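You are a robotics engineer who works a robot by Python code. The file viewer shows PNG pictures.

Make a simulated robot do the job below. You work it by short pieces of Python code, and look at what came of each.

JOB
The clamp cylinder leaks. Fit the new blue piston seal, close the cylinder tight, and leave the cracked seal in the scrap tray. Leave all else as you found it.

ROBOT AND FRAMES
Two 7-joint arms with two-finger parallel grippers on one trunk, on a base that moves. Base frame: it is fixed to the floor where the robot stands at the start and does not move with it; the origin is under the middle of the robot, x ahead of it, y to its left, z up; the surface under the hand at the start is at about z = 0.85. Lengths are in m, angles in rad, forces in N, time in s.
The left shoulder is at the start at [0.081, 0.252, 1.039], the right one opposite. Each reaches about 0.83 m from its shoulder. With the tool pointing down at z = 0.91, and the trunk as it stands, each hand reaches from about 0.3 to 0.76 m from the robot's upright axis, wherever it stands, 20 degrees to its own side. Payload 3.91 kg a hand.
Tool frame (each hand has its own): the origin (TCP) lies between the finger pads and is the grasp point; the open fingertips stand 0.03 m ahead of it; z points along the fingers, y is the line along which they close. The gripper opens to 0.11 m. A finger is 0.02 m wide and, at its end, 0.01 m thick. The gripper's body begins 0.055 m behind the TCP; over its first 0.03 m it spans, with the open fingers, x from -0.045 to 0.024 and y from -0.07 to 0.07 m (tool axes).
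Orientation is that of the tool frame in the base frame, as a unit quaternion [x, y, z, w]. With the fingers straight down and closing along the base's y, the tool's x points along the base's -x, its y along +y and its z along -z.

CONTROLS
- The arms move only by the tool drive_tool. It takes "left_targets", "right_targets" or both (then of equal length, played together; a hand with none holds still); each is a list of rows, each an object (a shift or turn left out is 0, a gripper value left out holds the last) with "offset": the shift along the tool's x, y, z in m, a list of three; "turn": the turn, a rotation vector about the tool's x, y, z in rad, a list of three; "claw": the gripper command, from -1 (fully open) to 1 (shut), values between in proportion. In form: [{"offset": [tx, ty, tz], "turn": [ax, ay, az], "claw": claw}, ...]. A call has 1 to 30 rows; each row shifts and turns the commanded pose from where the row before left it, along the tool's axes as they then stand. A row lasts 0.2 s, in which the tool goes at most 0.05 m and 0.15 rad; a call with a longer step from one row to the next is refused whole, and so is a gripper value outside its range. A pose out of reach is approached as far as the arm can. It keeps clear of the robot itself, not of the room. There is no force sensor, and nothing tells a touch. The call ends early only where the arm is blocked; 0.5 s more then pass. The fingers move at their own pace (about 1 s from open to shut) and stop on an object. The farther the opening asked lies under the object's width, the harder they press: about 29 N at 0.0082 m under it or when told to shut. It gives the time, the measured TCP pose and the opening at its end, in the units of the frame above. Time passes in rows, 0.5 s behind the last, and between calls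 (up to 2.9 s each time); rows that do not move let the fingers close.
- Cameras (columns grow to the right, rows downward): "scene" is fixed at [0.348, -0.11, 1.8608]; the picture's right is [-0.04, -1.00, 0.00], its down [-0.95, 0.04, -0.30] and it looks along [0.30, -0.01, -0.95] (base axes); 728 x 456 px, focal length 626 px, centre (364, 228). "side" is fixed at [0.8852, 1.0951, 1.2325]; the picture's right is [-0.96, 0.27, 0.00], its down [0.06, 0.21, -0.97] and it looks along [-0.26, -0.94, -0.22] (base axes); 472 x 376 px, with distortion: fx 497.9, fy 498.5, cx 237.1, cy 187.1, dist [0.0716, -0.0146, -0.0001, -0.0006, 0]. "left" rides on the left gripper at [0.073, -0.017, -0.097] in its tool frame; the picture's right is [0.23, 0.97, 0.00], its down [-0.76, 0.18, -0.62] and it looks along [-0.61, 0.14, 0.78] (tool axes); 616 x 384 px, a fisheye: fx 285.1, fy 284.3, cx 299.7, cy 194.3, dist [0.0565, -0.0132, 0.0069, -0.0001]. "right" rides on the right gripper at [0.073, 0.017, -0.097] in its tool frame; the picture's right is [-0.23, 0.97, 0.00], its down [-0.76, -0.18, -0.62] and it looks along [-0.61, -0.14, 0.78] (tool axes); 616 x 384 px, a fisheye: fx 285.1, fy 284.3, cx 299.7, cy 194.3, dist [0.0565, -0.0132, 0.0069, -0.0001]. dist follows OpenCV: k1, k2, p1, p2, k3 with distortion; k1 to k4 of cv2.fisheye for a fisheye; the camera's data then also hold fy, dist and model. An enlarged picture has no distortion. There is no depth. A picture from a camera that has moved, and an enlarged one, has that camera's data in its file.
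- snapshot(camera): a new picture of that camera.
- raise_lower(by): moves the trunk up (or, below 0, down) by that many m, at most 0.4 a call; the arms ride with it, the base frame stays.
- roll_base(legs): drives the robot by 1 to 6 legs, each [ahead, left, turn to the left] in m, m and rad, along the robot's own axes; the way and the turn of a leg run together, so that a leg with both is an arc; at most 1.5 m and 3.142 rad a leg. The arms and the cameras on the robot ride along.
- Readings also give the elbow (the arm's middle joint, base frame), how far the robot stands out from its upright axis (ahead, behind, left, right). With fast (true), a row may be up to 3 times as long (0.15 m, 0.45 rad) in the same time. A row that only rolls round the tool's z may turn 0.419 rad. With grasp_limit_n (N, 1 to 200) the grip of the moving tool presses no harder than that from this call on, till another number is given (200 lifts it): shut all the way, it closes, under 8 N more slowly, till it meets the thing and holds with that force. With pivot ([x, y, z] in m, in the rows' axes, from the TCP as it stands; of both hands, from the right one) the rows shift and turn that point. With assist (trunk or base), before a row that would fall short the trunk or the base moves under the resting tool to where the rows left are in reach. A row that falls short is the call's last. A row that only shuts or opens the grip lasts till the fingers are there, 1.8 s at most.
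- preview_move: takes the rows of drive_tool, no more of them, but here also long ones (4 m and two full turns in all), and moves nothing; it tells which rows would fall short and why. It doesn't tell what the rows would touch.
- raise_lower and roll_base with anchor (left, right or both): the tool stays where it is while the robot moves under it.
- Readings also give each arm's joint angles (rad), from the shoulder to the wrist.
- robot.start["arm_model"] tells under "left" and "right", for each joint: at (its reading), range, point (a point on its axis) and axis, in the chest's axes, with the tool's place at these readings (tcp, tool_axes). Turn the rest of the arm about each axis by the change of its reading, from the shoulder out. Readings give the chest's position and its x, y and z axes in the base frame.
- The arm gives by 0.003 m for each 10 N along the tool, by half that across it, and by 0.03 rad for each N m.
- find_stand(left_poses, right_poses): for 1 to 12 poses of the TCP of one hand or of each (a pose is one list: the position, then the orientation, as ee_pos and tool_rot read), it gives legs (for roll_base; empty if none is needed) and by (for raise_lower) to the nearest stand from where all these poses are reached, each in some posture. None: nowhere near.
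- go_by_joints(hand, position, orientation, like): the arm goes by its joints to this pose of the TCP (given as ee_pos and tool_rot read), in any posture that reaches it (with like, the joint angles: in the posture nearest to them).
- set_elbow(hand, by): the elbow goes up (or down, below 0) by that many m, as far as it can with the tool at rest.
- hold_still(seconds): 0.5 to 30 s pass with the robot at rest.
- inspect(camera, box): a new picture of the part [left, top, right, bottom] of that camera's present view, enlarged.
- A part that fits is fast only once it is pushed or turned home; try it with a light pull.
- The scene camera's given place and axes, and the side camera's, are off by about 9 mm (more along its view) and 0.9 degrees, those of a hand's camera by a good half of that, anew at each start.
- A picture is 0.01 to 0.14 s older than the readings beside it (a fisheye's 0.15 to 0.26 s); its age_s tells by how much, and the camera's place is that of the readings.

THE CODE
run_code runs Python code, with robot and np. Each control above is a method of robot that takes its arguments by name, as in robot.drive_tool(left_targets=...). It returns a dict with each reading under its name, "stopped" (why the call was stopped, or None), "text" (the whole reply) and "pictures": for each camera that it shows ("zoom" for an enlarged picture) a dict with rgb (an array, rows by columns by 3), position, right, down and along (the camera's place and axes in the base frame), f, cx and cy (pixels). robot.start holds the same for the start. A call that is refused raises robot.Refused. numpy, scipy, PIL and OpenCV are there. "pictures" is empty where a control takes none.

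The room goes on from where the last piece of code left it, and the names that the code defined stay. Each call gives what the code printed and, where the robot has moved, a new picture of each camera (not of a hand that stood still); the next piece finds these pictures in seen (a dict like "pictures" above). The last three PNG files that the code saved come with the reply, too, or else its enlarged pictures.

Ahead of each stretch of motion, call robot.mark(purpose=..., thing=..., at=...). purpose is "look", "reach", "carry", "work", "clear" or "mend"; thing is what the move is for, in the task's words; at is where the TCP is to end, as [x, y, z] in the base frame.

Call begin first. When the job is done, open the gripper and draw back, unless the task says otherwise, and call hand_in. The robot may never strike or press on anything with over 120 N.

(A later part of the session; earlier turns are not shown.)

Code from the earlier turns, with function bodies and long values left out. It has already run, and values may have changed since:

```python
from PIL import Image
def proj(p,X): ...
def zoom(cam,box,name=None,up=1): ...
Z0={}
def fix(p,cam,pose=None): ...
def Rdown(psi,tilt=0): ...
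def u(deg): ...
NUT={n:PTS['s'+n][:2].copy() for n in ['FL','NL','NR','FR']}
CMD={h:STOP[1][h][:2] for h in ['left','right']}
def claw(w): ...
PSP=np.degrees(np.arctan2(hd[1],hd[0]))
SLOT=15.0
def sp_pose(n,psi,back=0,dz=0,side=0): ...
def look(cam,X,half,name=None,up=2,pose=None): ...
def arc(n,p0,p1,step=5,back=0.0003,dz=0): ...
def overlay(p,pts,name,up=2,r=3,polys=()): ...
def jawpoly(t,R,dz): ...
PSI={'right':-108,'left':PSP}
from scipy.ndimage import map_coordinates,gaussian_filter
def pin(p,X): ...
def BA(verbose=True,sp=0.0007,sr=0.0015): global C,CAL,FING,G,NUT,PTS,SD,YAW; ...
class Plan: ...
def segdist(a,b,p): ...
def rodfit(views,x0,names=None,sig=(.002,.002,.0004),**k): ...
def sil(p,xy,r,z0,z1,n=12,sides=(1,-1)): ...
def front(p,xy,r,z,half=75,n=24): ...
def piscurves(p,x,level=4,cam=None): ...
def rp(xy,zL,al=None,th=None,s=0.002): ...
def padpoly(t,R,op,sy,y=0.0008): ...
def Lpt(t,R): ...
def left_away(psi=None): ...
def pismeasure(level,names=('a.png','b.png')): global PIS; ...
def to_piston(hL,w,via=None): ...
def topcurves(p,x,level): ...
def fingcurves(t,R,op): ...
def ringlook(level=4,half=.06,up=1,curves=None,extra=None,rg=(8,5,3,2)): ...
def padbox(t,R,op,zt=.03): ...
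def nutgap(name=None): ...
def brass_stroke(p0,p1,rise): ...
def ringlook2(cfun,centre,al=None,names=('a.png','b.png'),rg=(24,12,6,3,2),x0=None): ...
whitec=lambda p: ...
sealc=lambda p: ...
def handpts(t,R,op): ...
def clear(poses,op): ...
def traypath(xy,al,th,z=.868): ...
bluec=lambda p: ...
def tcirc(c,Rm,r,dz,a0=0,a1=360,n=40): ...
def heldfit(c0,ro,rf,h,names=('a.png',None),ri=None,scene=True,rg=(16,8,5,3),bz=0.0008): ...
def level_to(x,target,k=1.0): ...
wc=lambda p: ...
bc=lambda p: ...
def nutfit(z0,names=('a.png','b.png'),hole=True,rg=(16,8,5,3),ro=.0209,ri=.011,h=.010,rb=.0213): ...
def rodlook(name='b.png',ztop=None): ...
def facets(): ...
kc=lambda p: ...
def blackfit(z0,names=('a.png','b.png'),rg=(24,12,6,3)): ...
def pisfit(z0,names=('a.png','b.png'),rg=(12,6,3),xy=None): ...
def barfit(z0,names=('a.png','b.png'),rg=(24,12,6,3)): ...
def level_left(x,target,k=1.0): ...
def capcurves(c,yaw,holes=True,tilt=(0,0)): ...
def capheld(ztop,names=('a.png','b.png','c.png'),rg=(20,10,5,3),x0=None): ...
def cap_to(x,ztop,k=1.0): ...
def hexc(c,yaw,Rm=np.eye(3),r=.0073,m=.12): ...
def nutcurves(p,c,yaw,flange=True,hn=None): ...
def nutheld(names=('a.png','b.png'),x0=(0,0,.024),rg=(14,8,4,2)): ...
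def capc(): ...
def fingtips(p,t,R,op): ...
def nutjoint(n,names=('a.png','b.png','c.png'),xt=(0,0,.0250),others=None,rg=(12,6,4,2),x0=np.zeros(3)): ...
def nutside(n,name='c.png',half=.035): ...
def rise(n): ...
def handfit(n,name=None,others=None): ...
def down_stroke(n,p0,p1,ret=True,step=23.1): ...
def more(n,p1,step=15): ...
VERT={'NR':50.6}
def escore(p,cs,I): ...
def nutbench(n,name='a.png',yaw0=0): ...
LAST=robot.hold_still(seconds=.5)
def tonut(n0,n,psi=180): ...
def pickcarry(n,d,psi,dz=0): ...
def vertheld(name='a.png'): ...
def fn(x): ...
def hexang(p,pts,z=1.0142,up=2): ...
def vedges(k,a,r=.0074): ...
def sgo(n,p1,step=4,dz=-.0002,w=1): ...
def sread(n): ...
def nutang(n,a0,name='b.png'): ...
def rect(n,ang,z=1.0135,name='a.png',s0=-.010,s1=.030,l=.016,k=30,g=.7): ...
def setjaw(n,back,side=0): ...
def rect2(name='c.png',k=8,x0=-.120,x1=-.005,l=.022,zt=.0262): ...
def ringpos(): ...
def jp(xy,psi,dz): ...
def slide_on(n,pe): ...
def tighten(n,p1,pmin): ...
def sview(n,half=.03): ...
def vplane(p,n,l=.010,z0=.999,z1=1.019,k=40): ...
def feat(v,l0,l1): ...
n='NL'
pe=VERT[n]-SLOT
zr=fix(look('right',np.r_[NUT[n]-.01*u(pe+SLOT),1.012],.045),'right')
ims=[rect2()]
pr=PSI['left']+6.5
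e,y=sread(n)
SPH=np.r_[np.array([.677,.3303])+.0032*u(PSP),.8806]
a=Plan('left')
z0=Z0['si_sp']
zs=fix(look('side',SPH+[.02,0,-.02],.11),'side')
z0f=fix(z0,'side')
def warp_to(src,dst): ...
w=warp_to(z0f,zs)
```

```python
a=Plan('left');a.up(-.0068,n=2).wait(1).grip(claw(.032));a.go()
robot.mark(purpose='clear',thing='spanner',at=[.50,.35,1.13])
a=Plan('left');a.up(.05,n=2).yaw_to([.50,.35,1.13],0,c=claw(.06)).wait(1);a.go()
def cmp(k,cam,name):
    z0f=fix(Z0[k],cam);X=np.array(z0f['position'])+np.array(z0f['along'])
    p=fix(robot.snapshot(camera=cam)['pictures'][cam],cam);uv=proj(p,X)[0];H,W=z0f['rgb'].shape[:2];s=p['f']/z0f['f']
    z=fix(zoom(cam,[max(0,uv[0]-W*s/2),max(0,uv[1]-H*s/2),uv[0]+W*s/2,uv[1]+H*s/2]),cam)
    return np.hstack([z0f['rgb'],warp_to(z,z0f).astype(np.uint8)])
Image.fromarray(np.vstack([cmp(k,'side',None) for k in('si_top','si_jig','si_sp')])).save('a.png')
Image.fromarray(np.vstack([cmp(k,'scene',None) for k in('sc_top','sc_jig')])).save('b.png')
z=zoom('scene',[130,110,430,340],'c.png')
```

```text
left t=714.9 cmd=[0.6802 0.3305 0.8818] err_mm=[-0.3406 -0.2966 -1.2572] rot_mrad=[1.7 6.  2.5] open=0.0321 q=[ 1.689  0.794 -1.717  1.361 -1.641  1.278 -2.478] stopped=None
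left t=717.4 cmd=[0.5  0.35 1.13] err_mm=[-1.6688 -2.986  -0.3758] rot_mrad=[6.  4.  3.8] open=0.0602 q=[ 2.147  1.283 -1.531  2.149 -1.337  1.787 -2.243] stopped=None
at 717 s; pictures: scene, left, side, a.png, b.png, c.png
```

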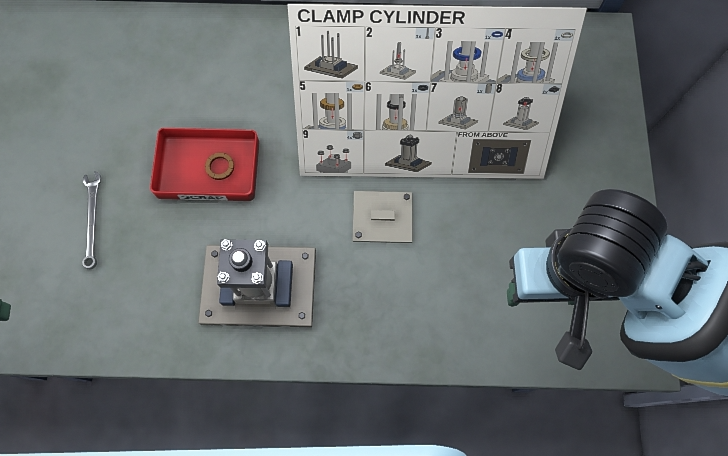

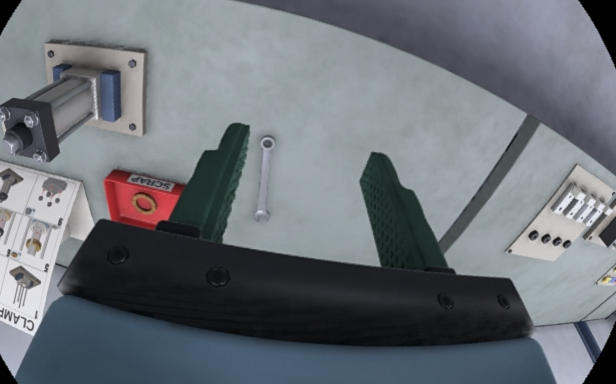

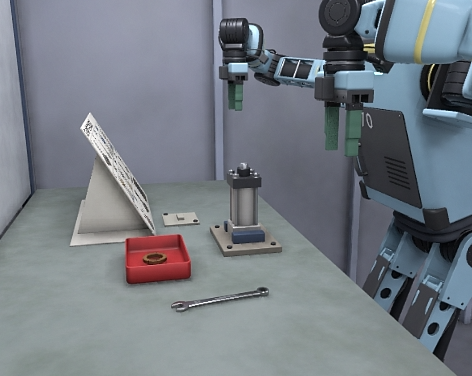

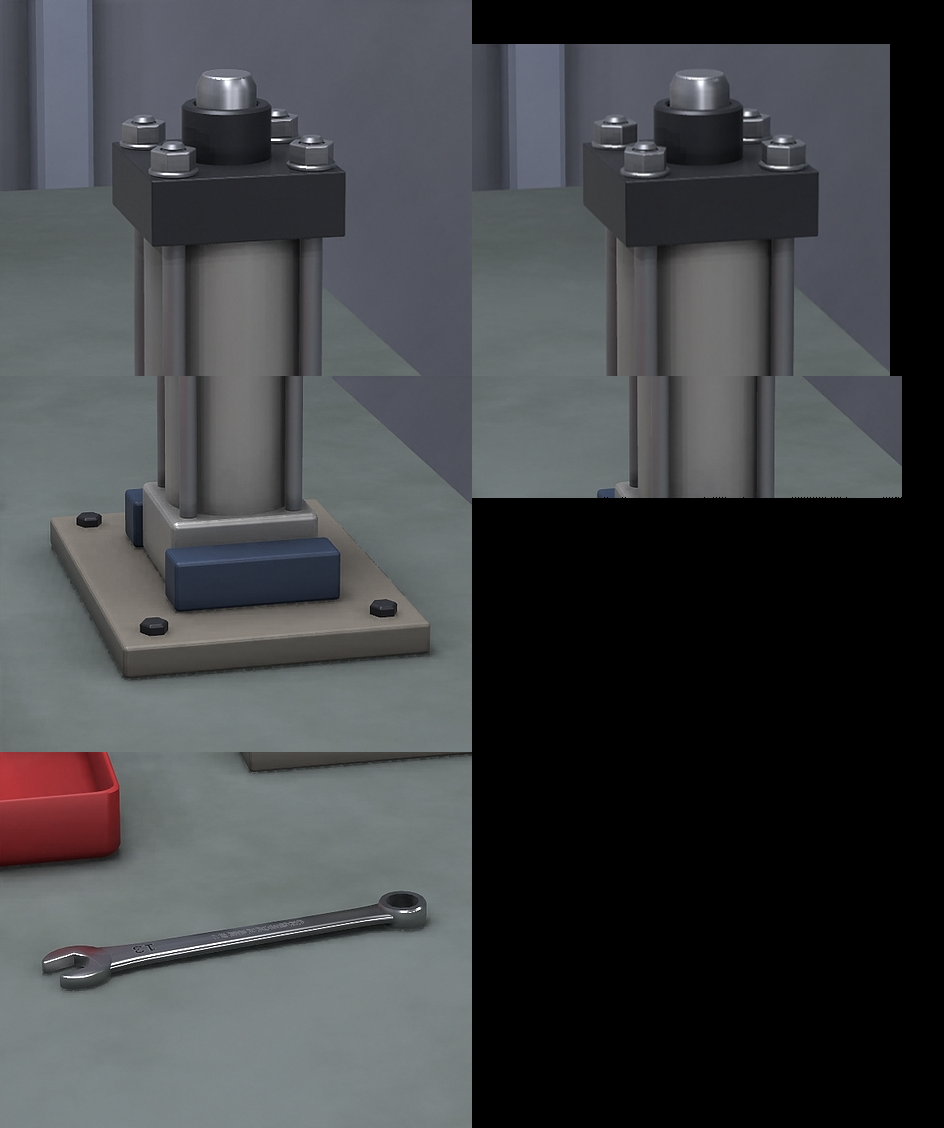

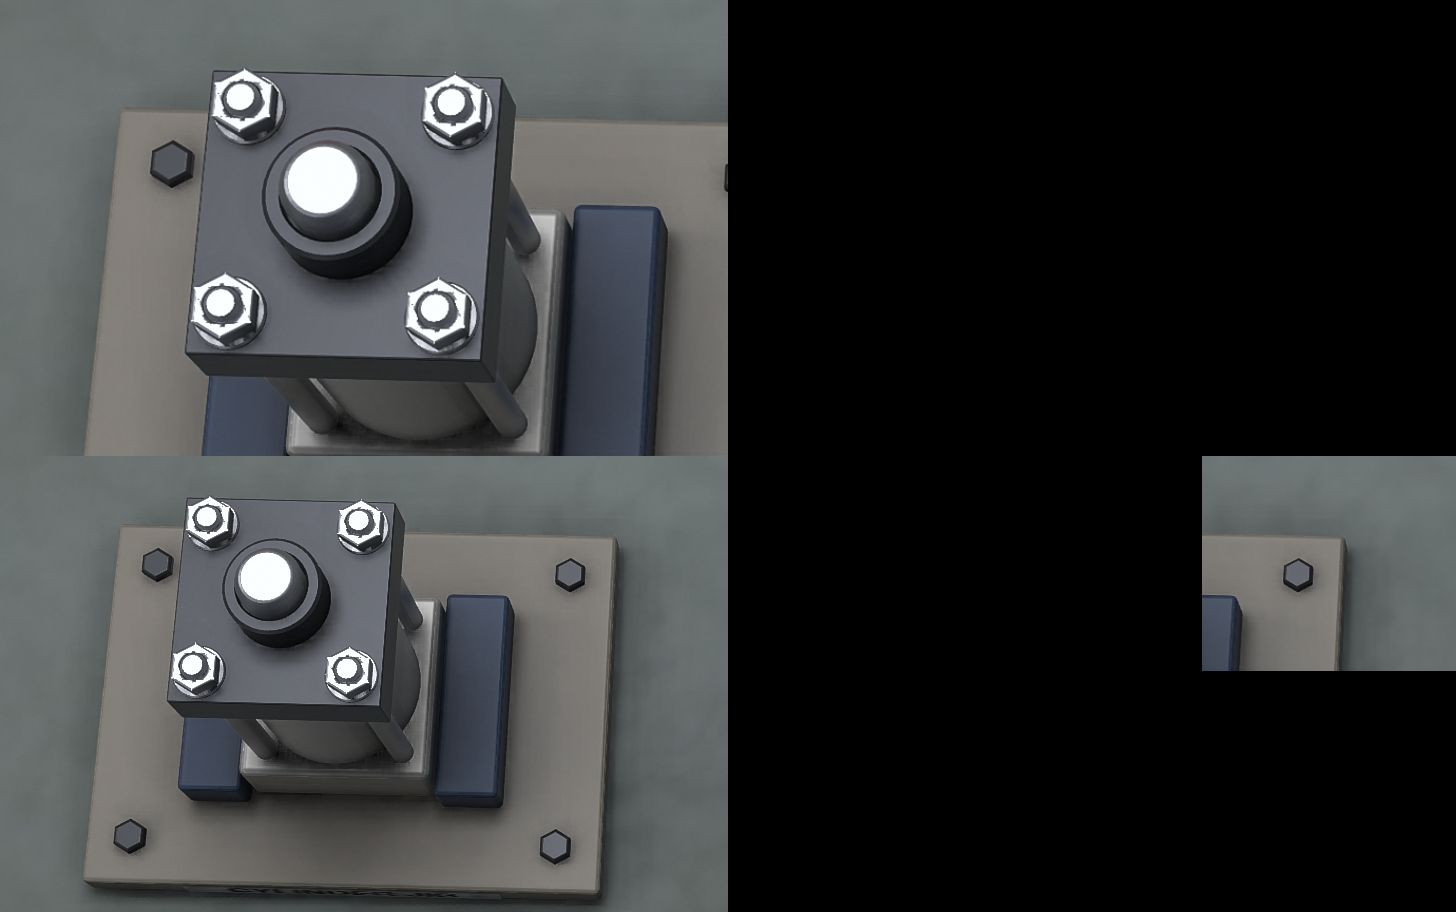

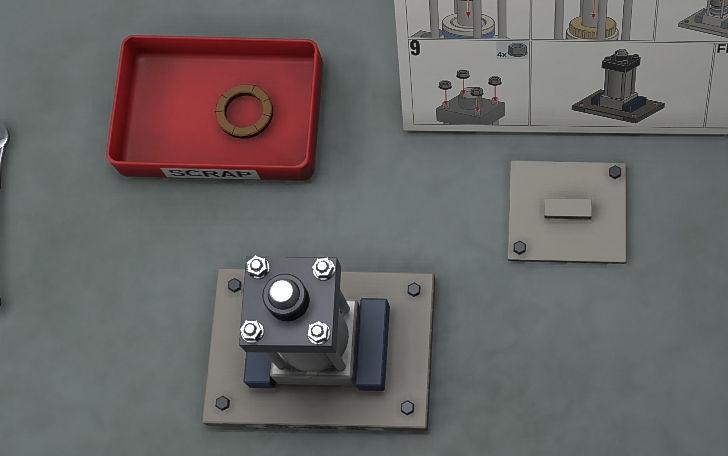

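```python
def cmp(k,cam):
    z0f=fix(Z0[k],cam);H,W=z0f['rgb'].shape[:2]
    X=np.array(z0f['position'])+np.array(z0f['along'])+(W/2-z0f['cx'])/z0f['f']*z0f['right']+(H/2-z0f['cy'])/z0f['f']*z0f['down']
    p=fix(robot.snapshot(camera=cam)['pictures'][cam],cam);uv=proj(p,X)[0];s=p['f']/z0f['f']*1.03
    z=fix(zoom(cam,[max(0,uv[0]-W*s/2),max(0,uv[1]-H*s/2),uv[0]+W*s/2,uv[1]+H*s/2]),cam)
    return np.hstack([z0f['rgb'],warp_to(z,z0f).astype(np.uint8)])
Image.fromarray(np.vstack([cmp(k,'side') for k in('si_top','si_jig','si_sp')])).save('a.png')
Image.fromarray(np.vstack([cmp(k,'scene') for k in('sc_top','sc_jig')])).save('b.png')
s0=robot.start['pictures']['scene']['rgb'];s1=robot.snapshot(camera='scene')['pictures']['scene']['rgb']
Image.fromarray(np.vstack([s0,s1])).save('c.png')
print(LAST['left_opening'],LAST['right_opening'])
```

```text
0.0602 0.0599
at 717 s; pictures: a.png, b.png, c.png
```

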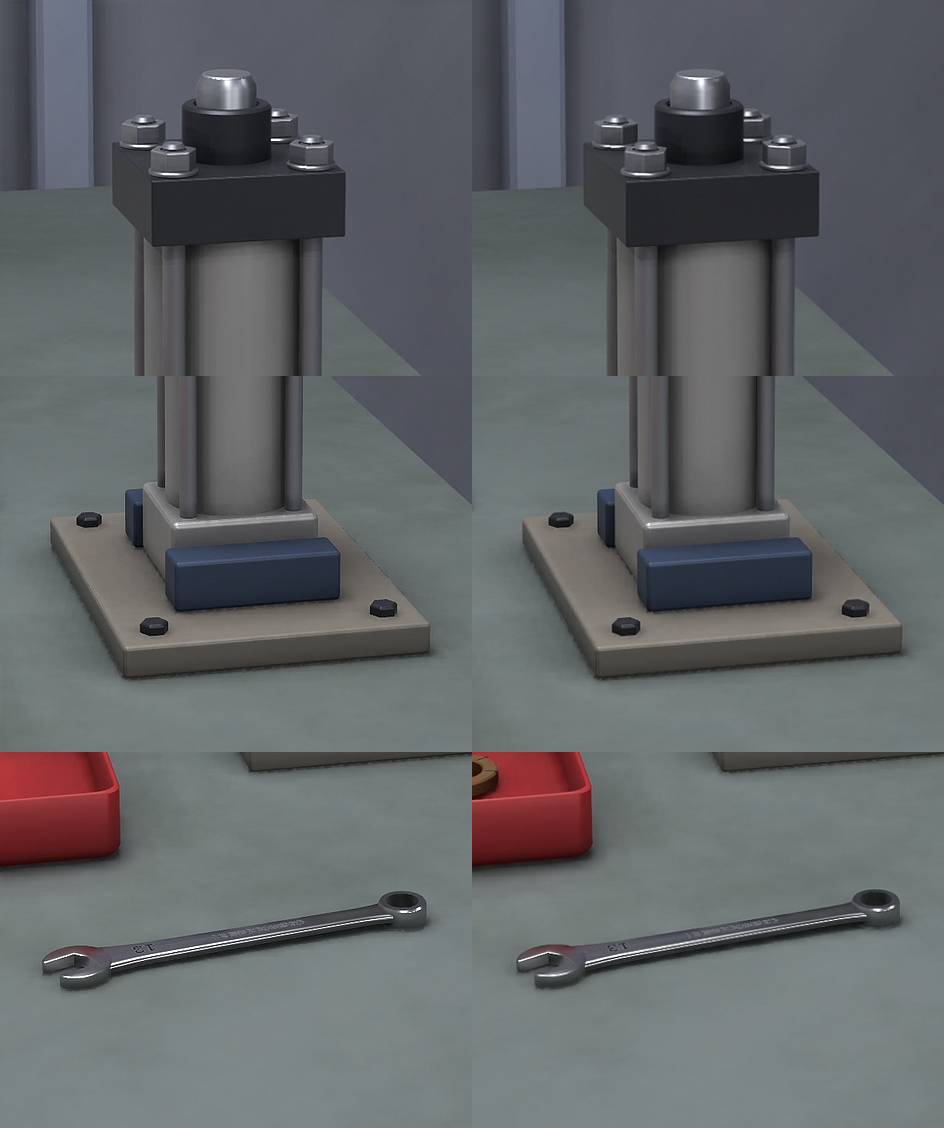

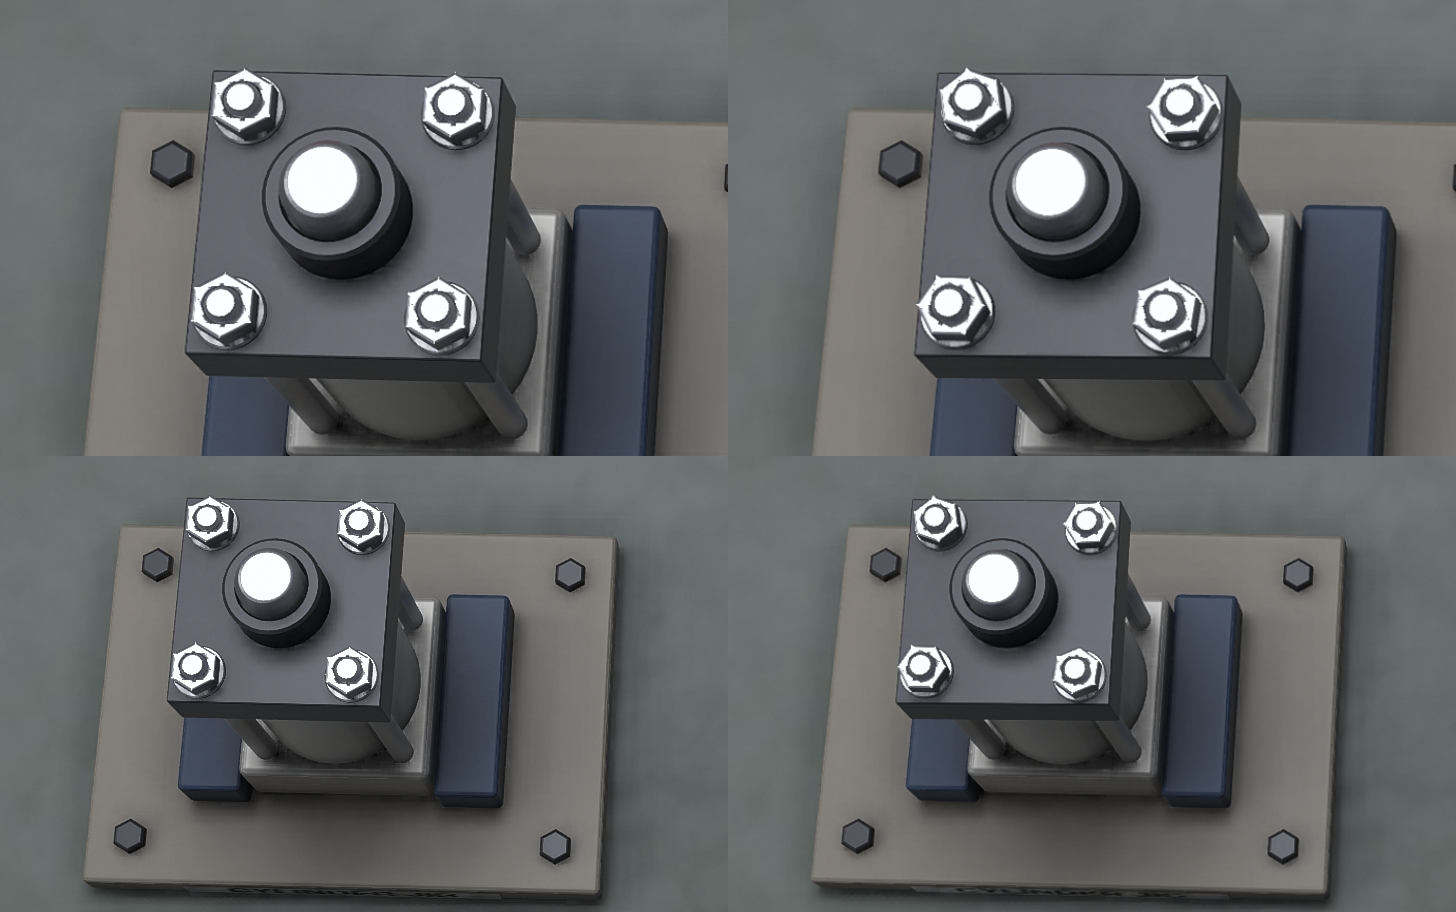

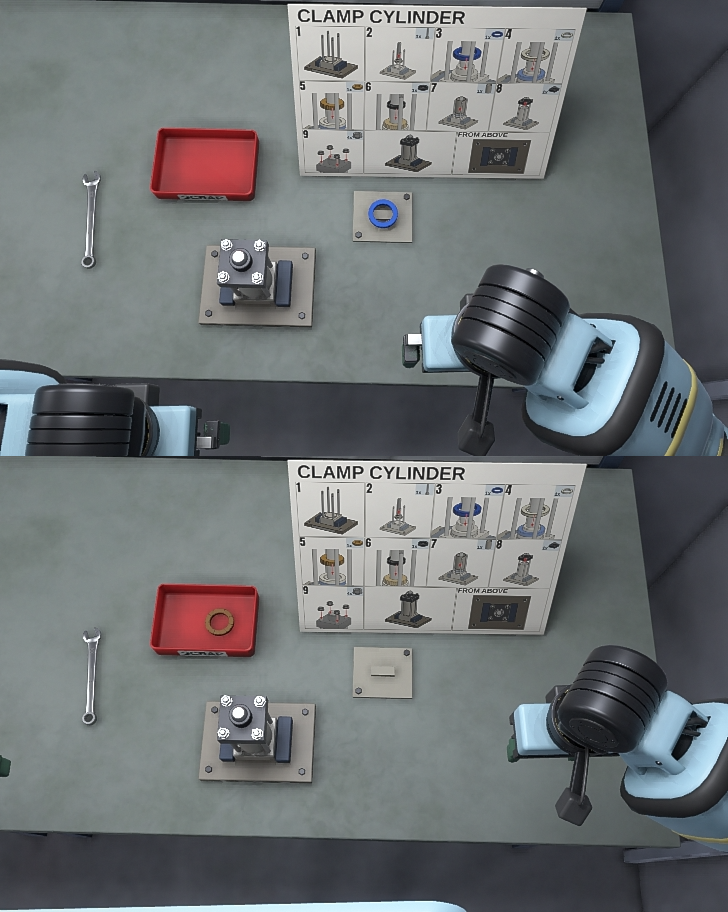

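Request:
hand_in()

```text
Handed in.
```

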